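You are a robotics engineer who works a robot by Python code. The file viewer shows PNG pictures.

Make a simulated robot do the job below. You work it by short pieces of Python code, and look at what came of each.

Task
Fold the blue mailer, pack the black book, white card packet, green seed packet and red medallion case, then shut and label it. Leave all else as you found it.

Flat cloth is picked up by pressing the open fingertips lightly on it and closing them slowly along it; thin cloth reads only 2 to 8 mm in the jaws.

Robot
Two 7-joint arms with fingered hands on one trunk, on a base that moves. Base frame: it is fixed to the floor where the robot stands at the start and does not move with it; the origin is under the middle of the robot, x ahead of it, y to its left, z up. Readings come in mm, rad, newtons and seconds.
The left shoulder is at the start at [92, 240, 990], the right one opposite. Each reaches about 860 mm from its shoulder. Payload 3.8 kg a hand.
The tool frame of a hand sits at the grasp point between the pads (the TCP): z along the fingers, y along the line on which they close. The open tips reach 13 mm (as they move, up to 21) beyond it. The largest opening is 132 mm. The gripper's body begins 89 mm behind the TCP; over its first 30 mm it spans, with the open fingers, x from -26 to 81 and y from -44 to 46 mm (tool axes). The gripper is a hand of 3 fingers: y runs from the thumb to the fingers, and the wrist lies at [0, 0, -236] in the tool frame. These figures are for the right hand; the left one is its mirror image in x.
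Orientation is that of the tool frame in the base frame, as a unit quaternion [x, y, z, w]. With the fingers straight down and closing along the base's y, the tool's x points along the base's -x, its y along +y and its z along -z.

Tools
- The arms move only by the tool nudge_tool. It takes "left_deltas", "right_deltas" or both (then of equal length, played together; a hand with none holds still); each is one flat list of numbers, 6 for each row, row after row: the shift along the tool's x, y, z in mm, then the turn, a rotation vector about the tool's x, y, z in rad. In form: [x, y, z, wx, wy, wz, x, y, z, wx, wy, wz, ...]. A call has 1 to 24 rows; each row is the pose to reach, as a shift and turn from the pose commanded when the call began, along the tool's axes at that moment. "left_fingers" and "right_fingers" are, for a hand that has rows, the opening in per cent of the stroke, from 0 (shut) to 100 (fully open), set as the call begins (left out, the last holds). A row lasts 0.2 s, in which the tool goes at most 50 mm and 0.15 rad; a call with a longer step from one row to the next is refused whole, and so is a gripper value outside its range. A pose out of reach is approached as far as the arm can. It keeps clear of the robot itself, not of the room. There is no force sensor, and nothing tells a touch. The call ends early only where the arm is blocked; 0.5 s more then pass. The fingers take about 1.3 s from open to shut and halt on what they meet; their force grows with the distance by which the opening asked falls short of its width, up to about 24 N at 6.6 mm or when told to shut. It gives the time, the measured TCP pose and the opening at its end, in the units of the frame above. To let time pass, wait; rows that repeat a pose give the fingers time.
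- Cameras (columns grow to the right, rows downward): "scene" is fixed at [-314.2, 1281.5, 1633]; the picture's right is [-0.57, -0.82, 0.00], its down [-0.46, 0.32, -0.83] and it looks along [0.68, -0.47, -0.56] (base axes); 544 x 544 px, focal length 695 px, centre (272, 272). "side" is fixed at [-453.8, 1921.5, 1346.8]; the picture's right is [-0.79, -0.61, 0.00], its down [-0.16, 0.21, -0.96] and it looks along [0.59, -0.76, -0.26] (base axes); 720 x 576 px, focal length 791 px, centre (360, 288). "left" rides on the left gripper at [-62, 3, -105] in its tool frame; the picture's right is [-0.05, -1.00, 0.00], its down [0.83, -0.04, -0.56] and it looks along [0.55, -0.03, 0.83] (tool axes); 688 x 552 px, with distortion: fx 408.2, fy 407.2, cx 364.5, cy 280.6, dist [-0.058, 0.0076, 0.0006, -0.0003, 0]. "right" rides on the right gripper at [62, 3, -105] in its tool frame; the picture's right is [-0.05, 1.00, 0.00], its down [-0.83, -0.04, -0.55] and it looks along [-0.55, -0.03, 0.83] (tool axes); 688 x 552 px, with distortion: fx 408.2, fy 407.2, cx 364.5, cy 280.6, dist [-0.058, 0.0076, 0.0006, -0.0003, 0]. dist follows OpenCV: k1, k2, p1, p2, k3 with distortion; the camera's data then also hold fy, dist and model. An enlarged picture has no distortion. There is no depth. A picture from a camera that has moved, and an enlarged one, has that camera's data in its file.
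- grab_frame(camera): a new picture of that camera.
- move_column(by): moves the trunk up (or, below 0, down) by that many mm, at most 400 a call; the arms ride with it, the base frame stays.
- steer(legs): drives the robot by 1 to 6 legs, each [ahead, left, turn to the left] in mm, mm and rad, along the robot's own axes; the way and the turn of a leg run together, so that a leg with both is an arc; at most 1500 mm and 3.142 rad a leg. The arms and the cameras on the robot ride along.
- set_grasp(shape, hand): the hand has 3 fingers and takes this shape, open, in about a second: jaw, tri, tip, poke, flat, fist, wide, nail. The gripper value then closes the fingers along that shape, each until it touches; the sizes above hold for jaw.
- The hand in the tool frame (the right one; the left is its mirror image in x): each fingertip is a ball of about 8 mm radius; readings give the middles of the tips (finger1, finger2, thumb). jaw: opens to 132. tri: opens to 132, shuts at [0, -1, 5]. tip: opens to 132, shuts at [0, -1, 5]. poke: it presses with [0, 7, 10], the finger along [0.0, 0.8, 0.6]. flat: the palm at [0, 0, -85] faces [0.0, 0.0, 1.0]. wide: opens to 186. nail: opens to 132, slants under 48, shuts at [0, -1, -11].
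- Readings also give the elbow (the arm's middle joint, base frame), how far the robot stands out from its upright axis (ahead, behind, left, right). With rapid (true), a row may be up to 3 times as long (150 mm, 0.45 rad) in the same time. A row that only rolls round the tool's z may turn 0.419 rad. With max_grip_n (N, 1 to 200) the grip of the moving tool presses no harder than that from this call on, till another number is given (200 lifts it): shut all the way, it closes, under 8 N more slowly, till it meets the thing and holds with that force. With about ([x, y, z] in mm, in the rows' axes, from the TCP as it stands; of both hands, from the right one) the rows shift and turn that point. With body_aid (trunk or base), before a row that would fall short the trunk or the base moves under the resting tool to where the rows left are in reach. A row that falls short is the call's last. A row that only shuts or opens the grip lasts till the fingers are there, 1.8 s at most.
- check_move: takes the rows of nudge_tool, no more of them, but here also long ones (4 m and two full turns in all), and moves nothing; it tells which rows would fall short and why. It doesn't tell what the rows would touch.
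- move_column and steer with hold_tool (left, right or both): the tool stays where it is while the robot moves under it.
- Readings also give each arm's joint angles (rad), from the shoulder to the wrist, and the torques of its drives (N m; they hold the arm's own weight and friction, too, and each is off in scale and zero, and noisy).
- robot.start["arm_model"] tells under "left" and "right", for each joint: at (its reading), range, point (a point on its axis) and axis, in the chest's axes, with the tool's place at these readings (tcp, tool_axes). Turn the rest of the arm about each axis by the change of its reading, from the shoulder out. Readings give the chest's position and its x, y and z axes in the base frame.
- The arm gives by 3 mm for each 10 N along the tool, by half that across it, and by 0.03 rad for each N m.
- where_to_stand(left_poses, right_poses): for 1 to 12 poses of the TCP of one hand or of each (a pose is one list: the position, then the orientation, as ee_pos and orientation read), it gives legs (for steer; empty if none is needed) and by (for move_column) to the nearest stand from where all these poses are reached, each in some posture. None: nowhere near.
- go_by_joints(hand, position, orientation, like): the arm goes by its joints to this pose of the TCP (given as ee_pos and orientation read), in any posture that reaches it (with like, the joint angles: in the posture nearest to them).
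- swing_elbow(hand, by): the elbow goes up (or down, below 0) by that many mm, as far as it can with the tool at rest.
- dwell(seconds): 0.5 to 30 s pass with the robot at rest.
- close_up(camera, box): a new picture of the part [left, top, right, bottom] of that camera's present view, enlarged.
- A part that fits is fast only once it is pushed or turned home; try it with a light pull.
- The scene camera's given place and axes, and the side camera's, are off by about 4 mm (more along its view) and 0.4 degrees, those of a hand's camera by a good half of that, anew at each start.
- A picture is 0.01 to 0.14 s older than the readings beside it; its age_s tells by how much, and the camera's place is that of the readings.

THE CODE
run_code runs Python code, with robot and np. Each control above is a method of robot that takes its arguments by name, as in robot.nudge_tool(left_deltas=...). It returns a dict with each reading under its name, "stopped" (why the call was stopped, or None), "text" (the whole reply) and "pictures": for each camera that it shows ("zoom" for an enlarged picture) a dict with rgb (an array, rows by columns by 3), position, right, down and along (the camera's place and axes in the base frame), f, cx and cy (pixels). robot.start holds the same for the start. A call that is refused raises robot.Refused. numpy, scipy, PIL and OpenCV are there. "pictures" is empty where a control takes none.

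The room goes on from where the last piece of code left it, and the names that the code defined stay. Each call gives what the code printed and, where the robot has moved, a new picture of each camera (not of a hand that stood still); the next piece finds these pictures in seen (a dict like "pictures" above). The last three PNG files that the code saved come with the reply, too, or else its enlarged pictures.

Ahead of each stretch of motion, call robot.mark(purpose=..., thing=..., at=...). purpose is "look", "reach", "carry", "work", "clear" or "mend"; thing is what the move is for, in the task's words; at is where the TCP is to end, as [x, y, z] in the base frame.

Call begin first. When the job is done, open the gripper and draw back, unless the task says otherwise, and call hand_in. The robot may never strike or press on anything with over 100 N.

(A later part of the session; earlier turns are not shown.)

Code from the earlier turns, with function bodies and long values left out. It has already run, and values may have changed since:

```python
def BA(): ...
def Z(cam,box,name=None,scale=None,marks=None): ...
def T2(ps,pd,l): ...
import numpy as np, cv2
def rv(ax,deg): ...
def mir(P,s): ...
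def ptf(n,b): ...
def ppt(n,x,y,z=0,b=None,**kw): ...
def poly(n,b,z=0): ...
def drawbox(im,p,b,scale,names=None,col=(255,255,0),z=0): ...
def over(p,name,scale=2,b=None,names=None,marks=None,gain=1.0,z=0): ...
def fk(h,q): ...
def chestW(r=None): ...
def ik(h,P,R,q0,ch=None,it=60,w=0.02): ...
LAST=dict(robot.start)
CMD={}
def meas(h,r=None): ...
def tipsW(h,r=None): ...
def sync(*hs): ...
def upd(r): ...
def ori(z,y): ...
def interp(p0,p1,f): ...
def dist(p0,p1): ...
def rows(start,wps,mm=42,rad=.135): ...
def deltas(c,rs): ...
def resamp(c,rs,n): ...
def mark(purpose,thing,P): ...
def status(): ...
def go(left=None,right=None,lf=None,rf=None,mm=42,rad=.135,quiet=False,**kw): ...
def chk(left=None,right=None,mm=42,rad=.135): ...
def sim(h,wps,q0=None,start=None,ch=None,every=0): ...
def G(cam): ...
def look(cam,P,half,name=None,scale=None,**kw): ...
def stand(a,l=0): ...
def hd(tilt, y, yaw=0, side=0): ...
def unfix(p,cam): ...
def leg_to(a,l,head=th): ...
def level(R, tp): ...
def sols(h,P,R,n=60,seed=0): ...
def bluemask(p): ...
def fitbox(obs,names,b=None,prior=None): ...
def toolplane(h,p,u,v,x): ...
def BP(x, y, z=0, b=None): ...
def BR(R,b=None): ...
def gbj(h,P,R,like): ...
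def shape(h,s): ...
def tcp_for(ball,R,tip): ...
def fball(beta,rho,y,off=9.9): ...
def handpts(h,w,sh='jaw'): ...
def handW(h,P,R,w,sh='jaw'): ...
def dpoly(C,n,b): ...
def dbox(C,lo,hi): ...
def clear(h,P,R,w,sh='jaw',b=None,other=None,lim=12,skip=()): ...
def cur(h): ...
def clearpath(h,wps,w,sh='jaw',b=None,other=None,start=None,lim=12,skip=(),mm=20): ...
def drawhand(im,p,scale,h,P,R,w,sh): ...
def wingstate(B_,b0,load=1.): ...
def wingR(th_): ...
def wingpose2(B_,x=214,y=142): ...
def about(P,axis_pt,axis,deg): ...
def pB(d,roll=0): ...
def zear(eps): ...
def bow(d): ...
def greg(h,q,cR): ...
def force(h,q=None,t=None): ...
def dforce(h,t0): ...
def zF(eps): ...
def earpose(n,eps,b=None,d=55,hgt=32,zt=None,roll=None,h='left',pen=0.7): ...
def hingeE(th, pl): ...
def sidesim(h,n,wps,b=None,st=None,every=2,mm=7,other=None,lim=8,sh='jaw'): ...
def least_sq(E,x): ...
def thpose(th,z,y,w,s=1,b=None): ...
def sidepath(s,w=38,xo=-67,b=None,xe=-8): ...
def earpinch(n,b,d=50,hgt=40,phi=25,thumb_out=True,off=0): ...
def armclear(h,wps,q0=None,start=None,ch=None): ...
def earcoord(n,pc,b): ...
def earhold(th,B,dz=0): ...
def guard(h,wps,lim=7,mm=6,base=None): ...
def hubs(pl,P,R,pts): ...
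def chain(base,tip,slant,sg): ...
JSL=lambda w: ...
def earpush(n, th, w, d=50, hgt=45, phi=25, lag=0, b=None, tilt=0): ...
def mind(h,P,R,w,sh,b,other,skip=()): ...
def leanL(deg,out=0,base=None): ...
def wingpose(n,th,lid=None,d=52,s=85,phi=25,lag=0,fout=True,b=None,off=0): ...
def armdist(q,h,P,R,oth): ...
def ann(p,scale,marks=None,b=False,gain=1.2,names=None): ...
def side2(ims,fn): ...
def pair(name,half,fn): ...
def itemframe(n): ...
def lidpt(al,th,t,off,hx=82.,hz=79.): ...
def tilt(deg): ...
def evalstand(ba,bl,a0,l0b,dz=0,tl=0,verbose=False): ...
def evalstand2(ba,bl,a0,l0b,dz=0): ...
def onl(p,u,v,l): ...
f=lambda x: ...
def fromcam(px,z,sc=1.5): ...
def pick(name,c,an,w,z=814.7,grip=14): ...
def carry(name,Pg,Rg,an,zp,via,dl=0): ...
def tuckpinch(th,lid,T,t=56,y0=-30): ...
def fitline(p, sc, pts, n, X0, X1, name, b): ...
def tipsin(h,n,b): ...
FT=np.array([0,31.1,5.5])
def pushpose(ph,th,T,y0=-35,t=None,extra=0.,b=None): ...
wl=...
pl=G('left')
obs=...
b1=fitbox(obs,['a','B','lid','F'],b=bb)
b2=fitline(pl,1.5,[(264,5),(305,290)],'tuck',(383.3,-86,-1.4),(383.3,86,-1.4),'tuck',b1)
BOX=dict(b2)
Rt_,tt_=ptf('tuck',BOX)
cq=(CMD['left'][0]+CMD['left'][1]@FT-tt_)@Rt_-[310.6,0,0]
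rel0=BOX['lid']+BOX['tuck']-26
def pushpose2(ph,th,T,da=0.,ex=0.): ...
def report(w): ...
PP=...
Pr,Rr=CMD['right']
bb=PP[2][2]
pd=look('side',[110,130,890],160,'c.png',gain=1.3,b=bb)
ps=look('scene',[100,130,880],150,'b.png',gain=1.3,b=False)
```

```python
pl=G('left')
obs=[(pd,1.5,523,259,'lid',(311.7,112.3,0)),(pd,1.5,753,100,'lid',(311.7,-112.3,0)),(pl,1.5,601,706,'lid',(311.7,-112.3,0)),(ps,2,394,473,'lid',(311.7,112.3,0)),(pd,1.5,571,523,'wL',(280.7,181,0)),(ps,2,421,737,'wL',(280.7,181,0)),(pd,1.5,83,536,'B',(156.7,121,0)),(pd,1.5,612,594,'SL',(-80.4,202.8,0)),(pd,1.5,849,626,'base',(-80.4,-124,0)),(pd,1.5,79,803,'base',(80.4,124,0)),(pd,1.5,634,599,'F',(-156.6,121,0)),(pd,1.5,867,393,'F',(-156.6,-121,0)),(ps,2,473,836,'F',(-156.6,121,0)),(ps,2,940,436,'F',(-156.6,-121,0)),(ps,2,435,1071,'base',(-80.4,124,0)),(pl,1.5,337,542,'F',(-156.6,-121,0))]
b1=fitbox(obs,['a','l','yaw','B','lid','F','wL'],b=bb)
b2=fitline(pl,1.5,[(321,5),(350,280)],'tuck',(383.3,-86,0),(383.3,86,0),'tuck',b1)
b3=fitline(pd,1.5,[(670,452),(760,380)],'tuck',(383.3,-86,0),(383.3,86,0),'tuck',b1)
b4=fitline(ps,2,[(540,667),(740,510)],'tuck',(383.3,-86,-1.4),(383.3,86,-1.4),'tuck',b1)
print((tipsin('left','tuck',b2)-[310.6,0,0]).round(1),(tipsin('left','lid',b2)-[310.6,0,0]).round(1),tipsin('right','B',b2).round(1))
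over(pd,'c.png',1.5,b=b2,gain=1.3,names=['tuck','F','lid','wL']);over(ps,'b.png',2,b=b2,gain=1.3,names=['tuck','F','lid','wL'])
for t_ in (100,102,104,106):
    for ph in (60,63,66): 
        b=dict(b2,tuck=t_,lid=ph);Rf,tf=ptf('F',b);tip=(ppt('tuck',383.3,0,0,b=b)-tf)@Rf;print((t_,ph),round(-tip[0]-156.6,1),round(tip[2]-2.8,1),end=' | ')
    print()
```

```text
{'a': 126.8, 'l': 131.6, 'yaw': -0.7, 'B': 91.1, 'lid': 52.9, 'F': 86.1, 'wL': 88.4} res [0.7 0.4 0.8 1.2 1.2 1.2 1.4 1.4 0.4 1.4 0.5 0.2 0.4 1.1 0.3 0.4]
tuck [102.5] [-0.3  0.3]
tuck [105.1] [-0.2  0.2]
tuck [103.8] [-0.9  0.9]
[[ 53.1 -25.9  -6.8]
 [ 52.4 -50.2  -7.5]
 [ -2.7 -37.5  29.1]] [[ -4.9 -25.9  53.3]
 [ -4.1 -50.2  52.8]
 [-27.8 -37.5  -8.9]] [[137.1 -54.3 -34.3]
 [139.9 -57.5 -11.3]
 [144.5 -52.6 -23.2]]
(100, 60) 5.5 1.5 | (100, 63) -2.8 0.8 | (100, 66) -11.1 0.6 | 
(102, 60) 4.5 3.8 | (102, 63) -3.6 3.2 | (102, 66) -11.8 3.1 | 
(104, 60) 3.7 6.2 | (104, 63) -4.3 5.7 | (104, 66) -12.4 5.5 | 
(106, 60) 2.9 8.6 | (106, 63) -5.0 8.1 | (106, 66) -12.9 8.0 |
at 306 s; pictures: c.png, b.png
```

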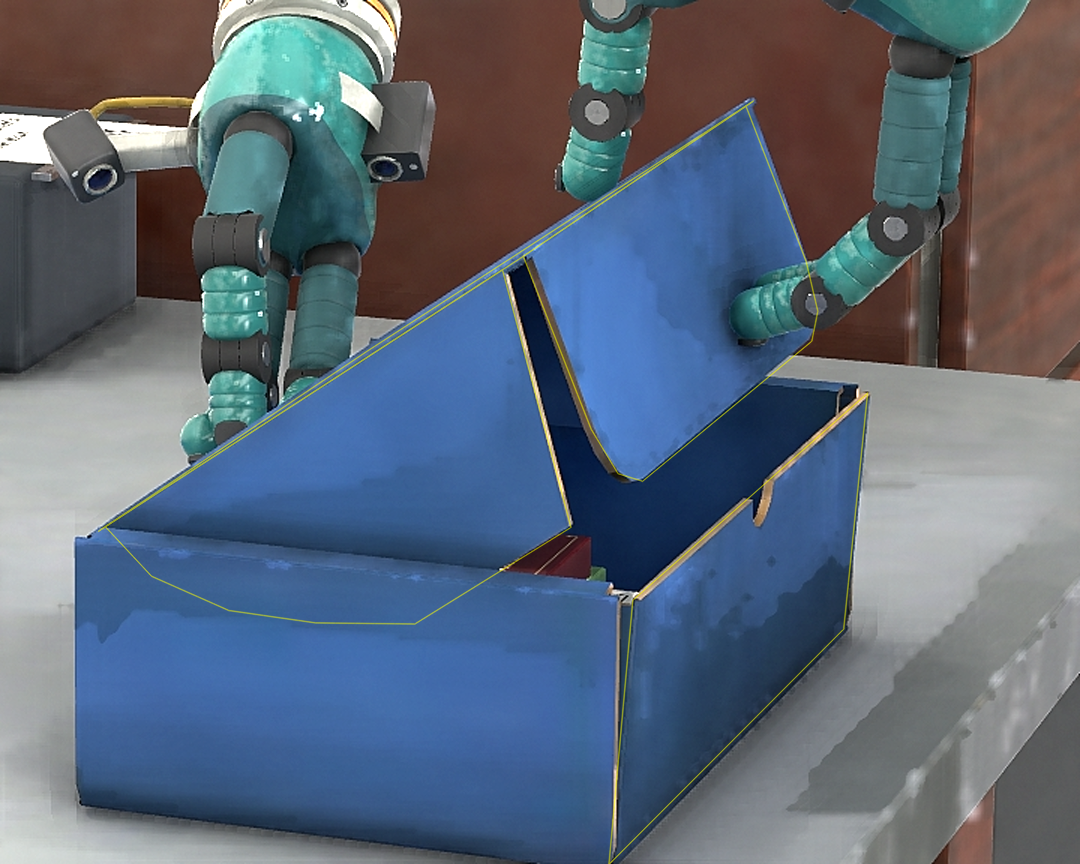

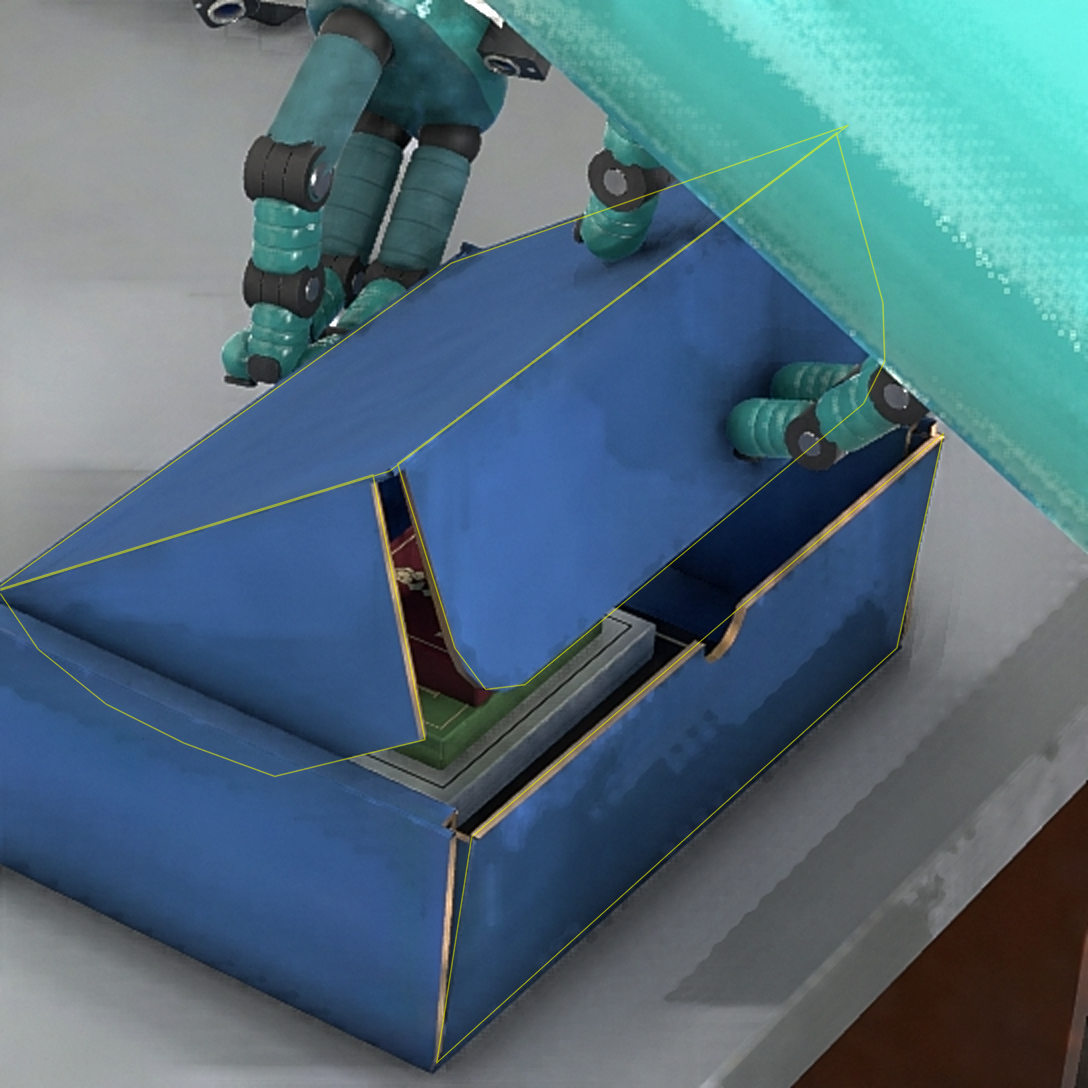

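```python
BOX=dict(b2,tuck=103.)
Ra,ta=ptf('lid',BOX);P0,R0=CMD['left']
def rigid(ph):
    b=dict(BOX,lid=ph);Rb_,tb_=ptf('lid',b);return Rb_@Ra.T@(P0-ta)+tb_,Rb_@Ra.T@R0,b,0
PP=[rigid(x) for x in (57,61,64.5)]
for w in PP: report(w)
sim('left',[w[:2] for w in PP])
mark('work','blue mailer: lid',PP[-1][0])
go(left=[w[:2] for w in PP],mm=7,rad=.1)
bb=PP[-1][2];nm=['tuck','F','lid','wL']
pd=look('side',[80,130,890],140,'c.png',gain=1.3,b=bb,names=nm);over(G('left'),'a.png',1.5,gain=1.5,b=False);ps=look('scene',[70,130,880],140,'b.png',gain=1.3,b=False);print(force('left'))
```

```text
[ 73.1  95.8 937.1] 0 tip vs F: above 12.1 inside 6.0 ['lid:thT -3', 'tuck:f2T -3']
[ 69.4  95.9 927.9] 0 tip vs F: above 1.4 inside 4.8 ['lid:thT -3', 'tuck:f2T -3']
[ 66.8  95.9 919.6] 0 tip vs F: above -8.0 inside 4.3 ['F:f1T 7', 'lid:thT -3', 'tuck:f2T -3']
left rows 3 worst 0.0 margins [0.64 0.8  0.83 0.46 0.78 0.54 0.75] end q [ 2.31  0.39 -1.73  2.06 -2.08  1.47  2.26] elbow [  -4.  341. 1238.]
left [ 66.2  94.5 920.3] err [-0.5 -1.4  0.7] [-0.2  0.1 -0.2] w 48.0 jaw q [ 2.32  0.39 -1.74  2.05 -2.08  1.46  2.26] elb [  -5.  340. 1241.]
right [227.3  72.9 866.3] err [ 0.5 -1.2 -0.3] [0.1 0.2 0. ] w 0.0 jaw q [ 1.79  0.89 -1.74  0.97 -0.25  1.17 -1.66] elb [  -4. -194. 1113.]
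(array([-1.7, -0.5, -0.4]), array([ 0.08, -0.09,  0.02]))
at 307 s; pictures: scene, left, side, c.png, a.png, b.png
```

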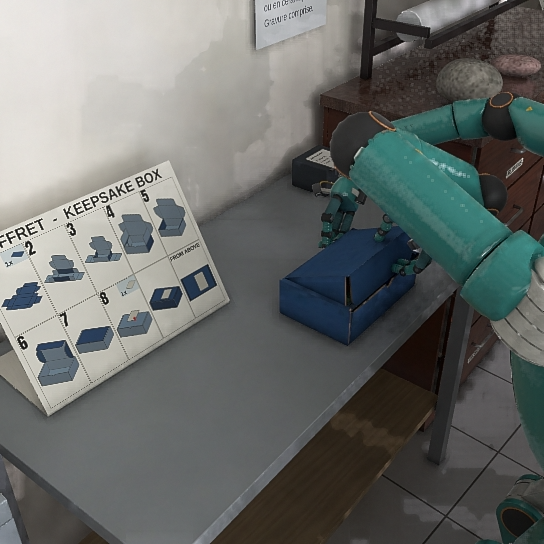

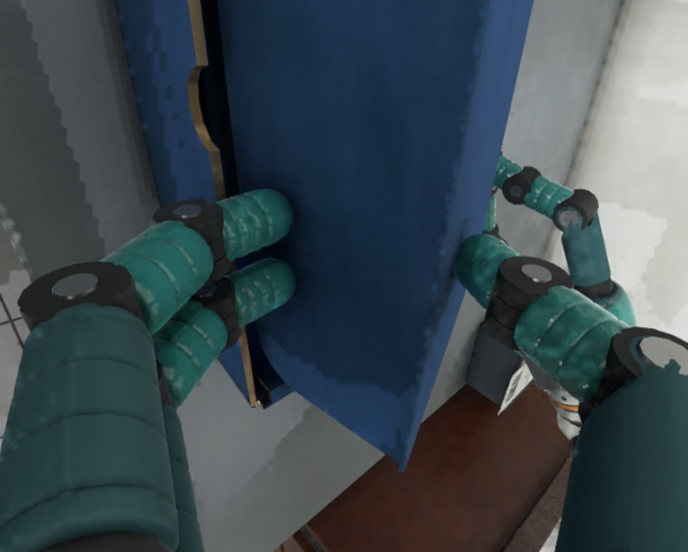

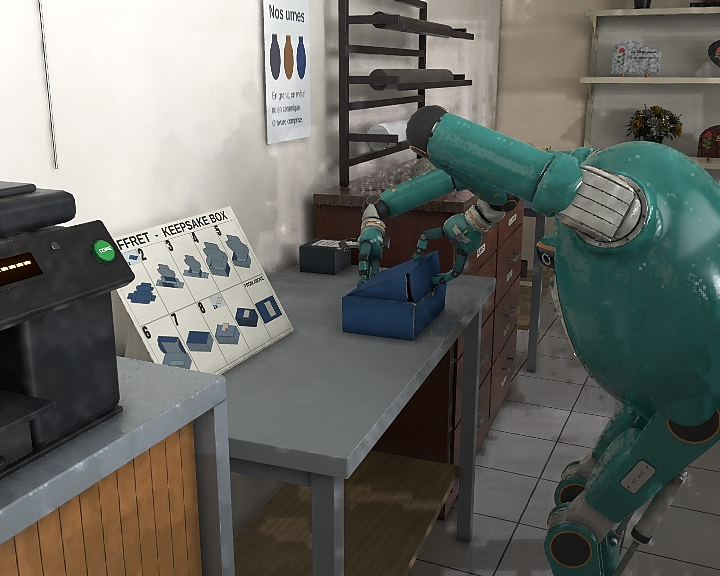

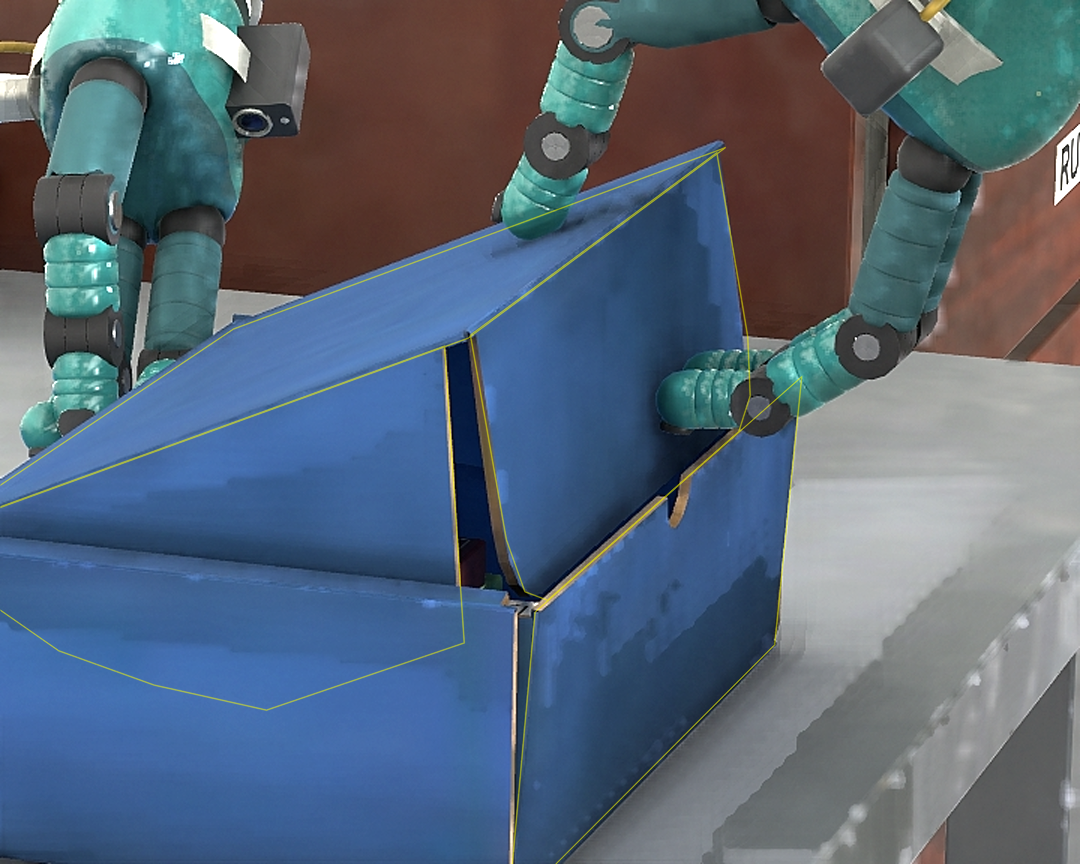

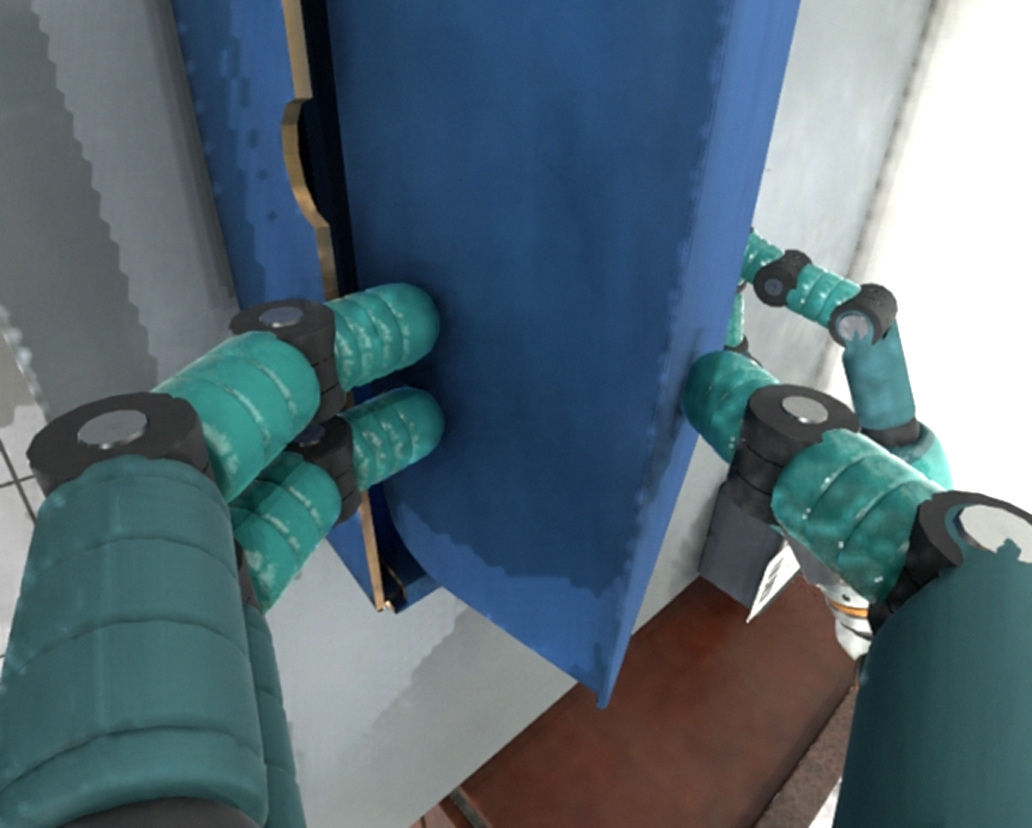

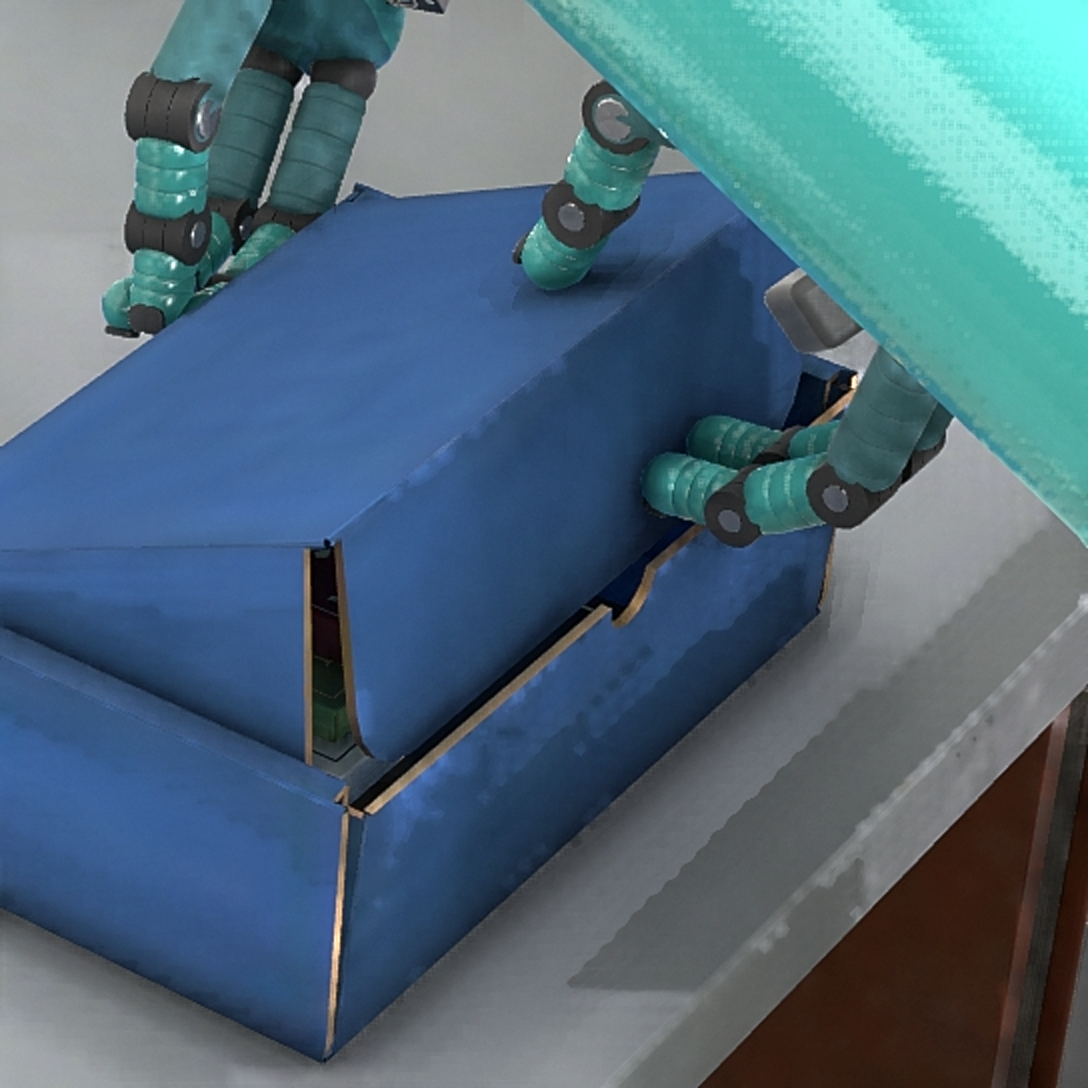

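```python
BOX=dict(BOX,lid=64.2,tuck=104.5)
TT=np.array(LAST['left_fingertips'][2]);P0,R0=CMD['left'];Ra,ta=ptf('lid',BOX);cl=(P0+R0@TT-ta)@Ra;T0=np.degrees(np.arctan2(R0[0,2],-R0[2,2]));print(cl-[310.6,0,0],T0)
def thumbpose(ph,T,off=None,th=None):
    b=dict(BOX,lid=ph,tuck=th if th else np.interp(ph,[64,70,80,89],[104,99,94,88]));R=BR(tilt(T));roll=np.radians((ph-64.2)+(T0-T))*8.0
    return ppt('lid',cl[0]-roll,cl[1],cl[2] if off is None else off,b=b)-R@TT,R,b,0
PP=[thumbpose(*x) for x in ((66.3,37),(69,28),(73,17),(78,8),(82,4))]
for w in PP: report(w)
sim('left',[w[:2] for w in PP])
mark('work','blue mailer: lid',PP[-1][0])
go(left=[w[:2] for w in PP],mm=10,rad=.11)
bb=PP[-1][2]
pd=look('side',[100,130,880],150,'c.png',gain=1.3,b=bb,names=nm);ps=look('scene',[110,130,870],160,'b.png',gain=1.3,b=False);print(force('left'))
```

```text
[-28.60082768 -35.92984273  -8.06771648] 43.61263281270159
[ 63.6  96.  918.2] 0 tip vs F: above -12.6 inside 3.2 ['F:f1T 7', 'lid:thT -3', 'tuck:f1T 3']
[ 60.5  96.1 917.1] 0 tip vs F: above -19.3 inside 0.7 ['lid:thT -3', 'tuck:f1T 8']
[ 57.6  96.1 914.7] 0 tip vs F: above -29.8 inside -1.3 ['lid:thT -3']
[ 55.9  96.1 909.5] 0 tip vs F: above -43.2 inside -2.2 ['lid:thT -3']
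[ 55.2  96.1 903.6] 0 tip vs F: above -54.0 inside -2.4 ['lid:thT -3']
left rows 8 worst 0.0 margins [0.67 0.84 0.87 0.49 0.88 0.6  0.85] end q [ 2.15  0.51 -1.53  1.67 -1.43  1.35  1.58] elbow [  13.  388. 1199.]
left [ 57.3  95.  905.3] err [ 2.1 -1.1  1.7] [-0.5 -0.1  0.1] w 46.2 jaw q [ 2.13  0.5  -1.54  1.67 -1.44  1.34  1.58] elb [  13.  389. 1200.]
right [227.3  72.8 866.3] err [ 0.6 -1.3 -0.3] [0.1 0.2 0. ] w 0.0 jaw q [ 1.77  0.87 -1.74  0.95 -0.24  1.18 -1.67] elb [-1.000e+00 -1.970e+02  1.114e+03]
(array([-2.2, -0.6, -1. ]), array([ 0.04, -0.3 , -0.03]))
at 310 s; pictures: scene, left, side, c.png, b.png
```

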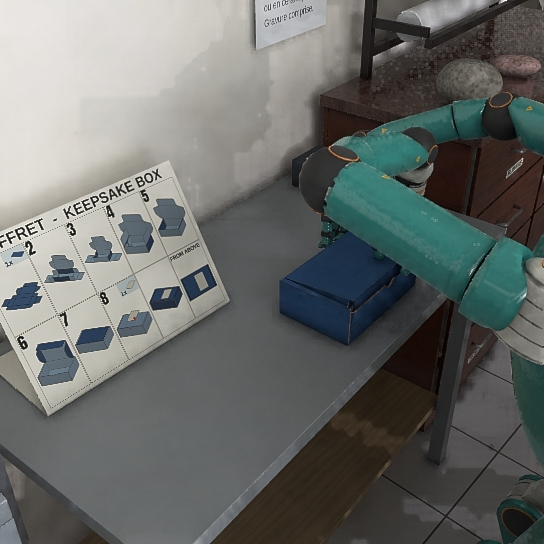

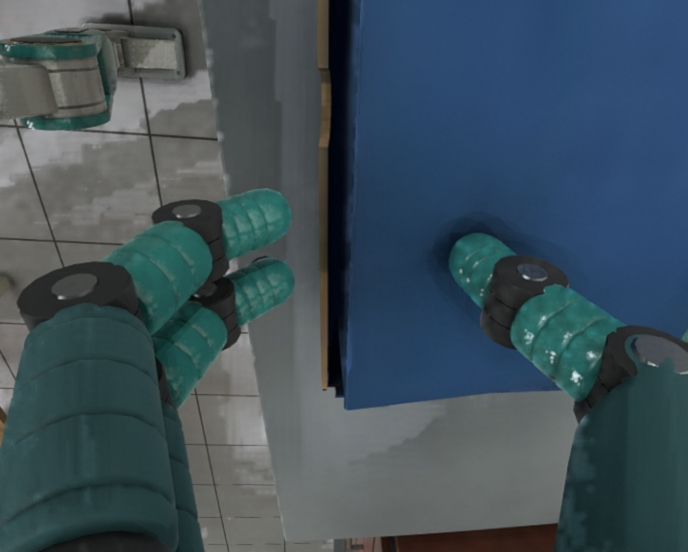

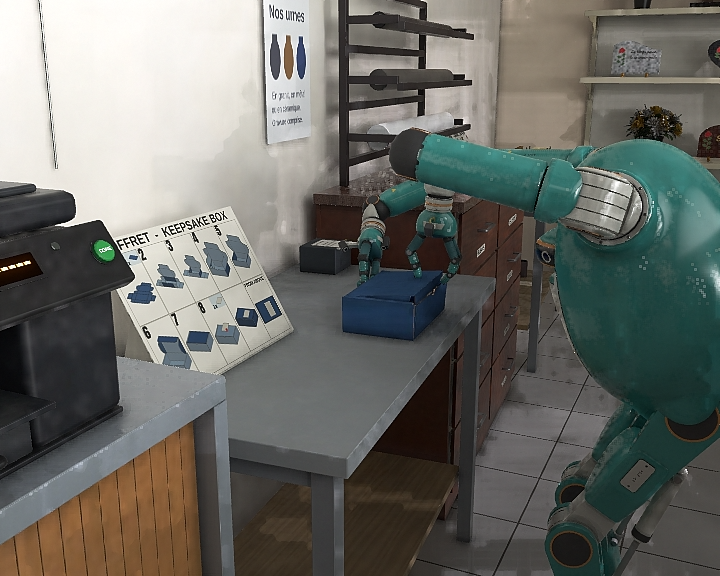

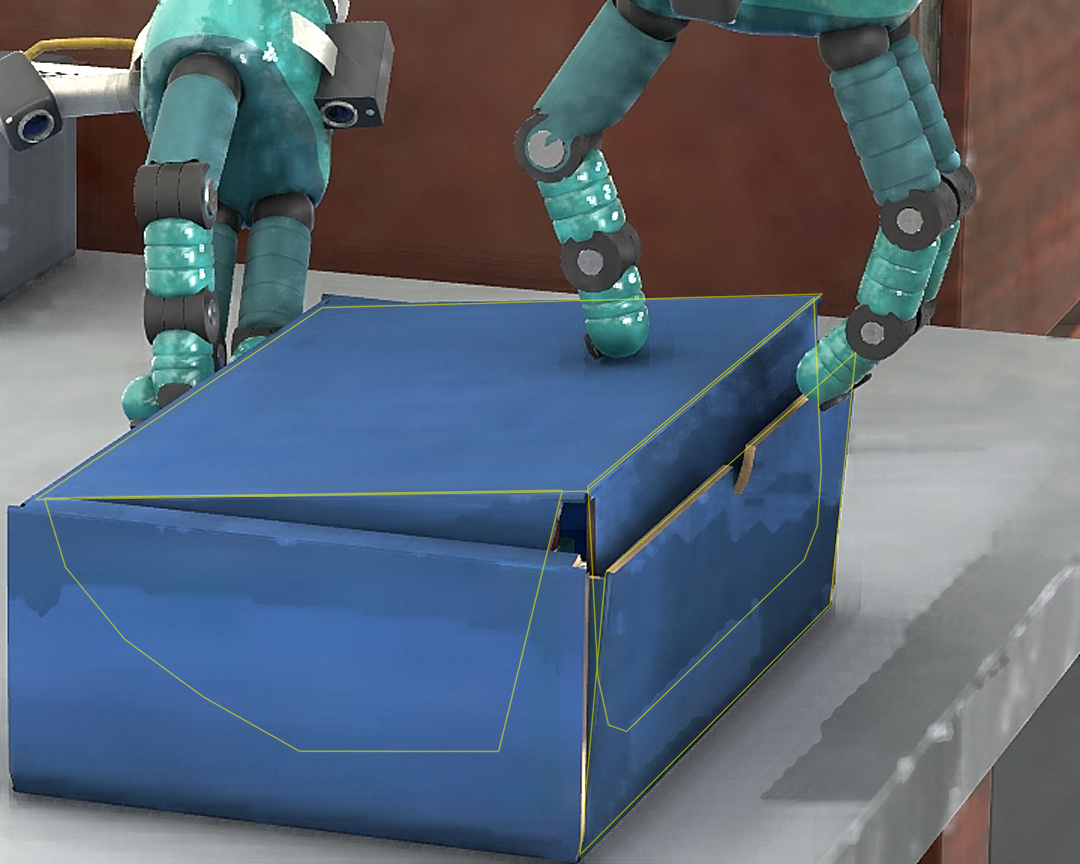

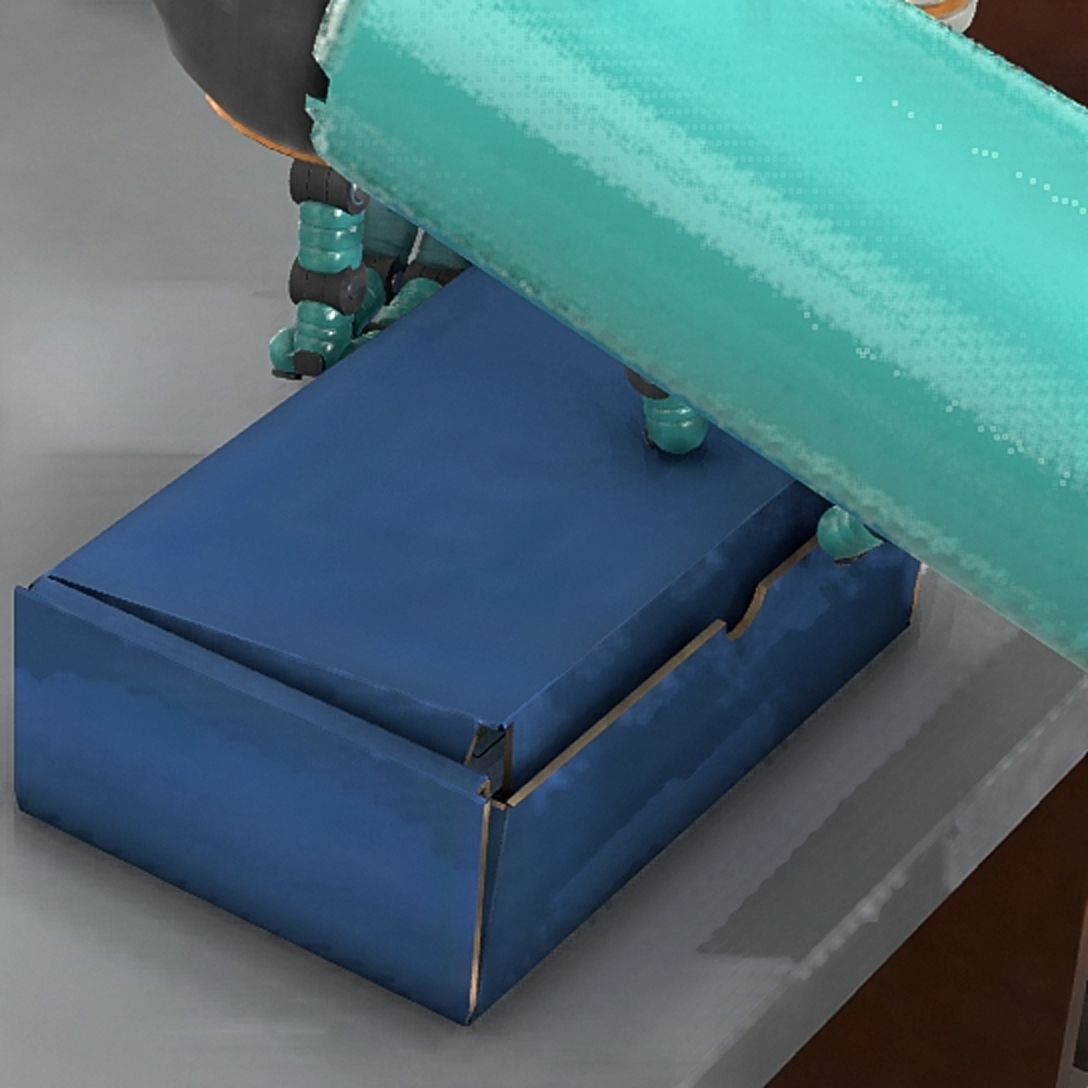

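```python
PP=[thumbpose(*x) for x in ((86,2),(89,1),(91.5,1))]
for w in PP: report(w)
mark('work','blue mailer: lid',PP[-1][0])
go(left=[w[:2] for w in PP],mm=6,rad=.11)
bb=dict(PP[-1][2],lid=89.)
pd=look('side',[110,130,860],150,'c.png',gain=1.3,b=bb,names=nm);ps=look('scene',[120,130,860],160,'b.png',gain=1.3,b=False);print(force('left'),tipsW('left').round(1))
```

```text
[ 54.9  96.1 896.6] 0 tip vs F: above -64.8 inside -2.4 ['lid:thT -3']
[ 54.9  96.1 891.1] 0 tip vs F: above -73.0 inside -1.9 ['F:f2T 10', 'lid:thT -3']
[ 55.   96.1 886.1] 0 tip vs F: above -80.0 inside 1.0 ['F:f1T 9', 'lid:thT -3']
left [ 56.9  94.7 890.3] err [ 1.9 -1.4  4.2] [-0.1 -0.6  0.2] w 47.7 jaw q [ 2.09  0.49 -1.54  1.63 -1.42  1.34  1.55] elb [  15.  387. 1188.]
right [227.2  72.9 866.3] err [ 0.4 -1.3 -0.3] [-0.1 -0.1  0. ] w 0.0 jaw q [ 1.77  0.87 -1.74  0.95 -0.24  1.18 -1.67] elb [  -6. -193. 1116.]
(array([-2.6, -1.1, -6.8]), array([-0.16, -0.33, -0.04])) [[ 25.8 106.8 884. ]
 [ 24.8  82.8 883.1]
 [ 88.6  94.7 887.4]]
at 311 s; pictures: scene, left, side, c.png, b.png
```

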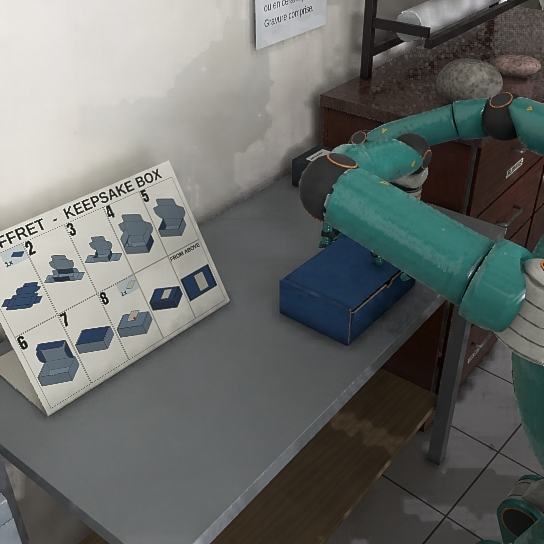

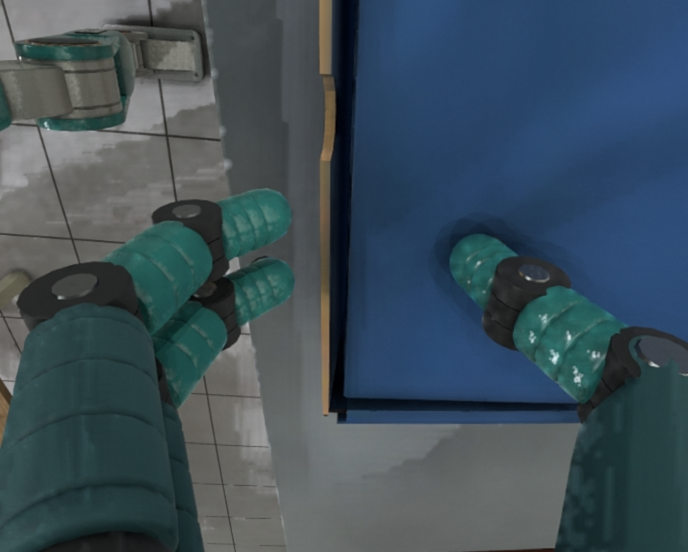

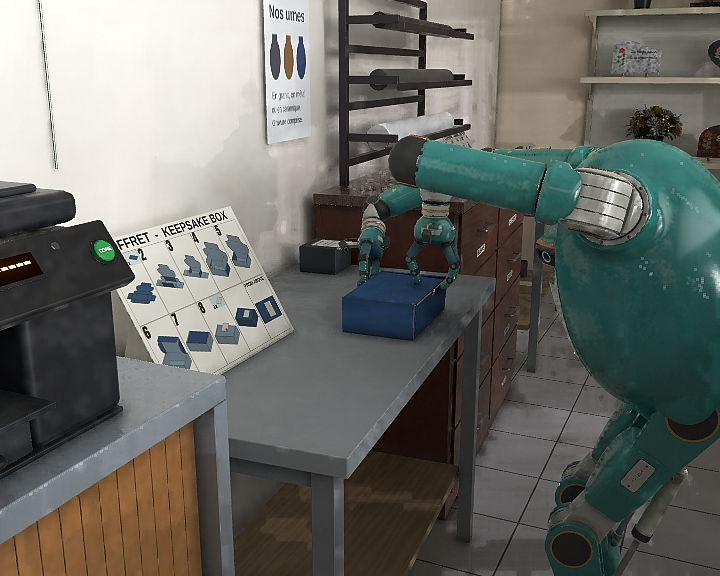

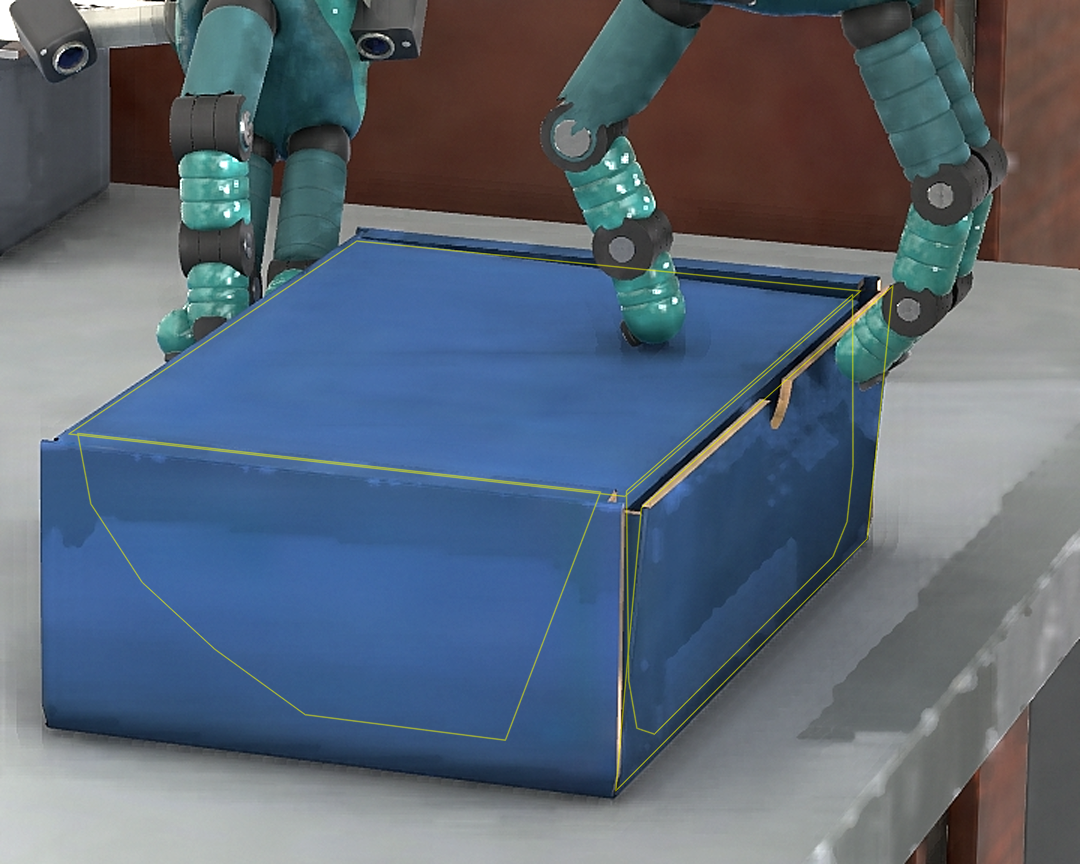

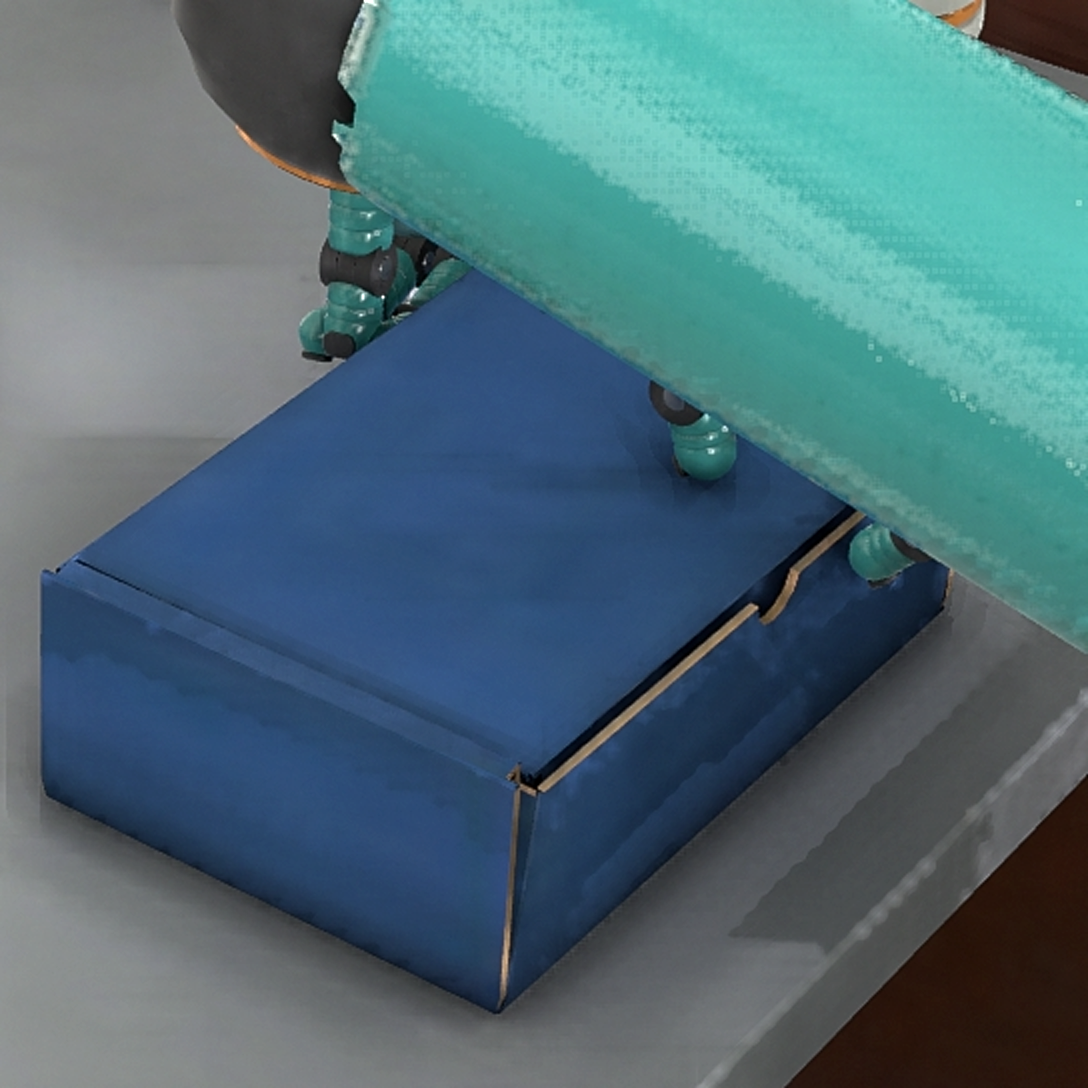

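```python
P0,R0=CMD['left']
mark('clear','blue mailer: lid',P0+[0,10,45])
go(left=[(P0+[0,0,12],R0,6),(P0+[0,10,45],R0,20)])
pd=look('side',[110,130,860],150,'c.png',gain=1.3,b=bb,names=nm);over(G('left'),'a.png',1.5,gain=1.3,b=bb,names=nm+['SR','PR'])
```

```text
left [ 56.3 105.4 930.8] err [ 1.2 -0.7 -0.3] [-0.1 -0.2  0.2] w 47.2 jaw q [ 2.14  0.55 -1.49  1.66 -1.36  1.4   1.52] elb [  10.  400. 1210.]
right [227.5  72.6 866.2] err [ 0.8 -1.5 -0.4] [-0.   0.1  0.1] w 0.0 jaw q [ 1.77  0.87 -1.74  0.95 -0.24  1.18 -1.67] elb [  -2. -196. 1117.]
at 312 s; pictures: scene, left, side, c.png, a.png
```

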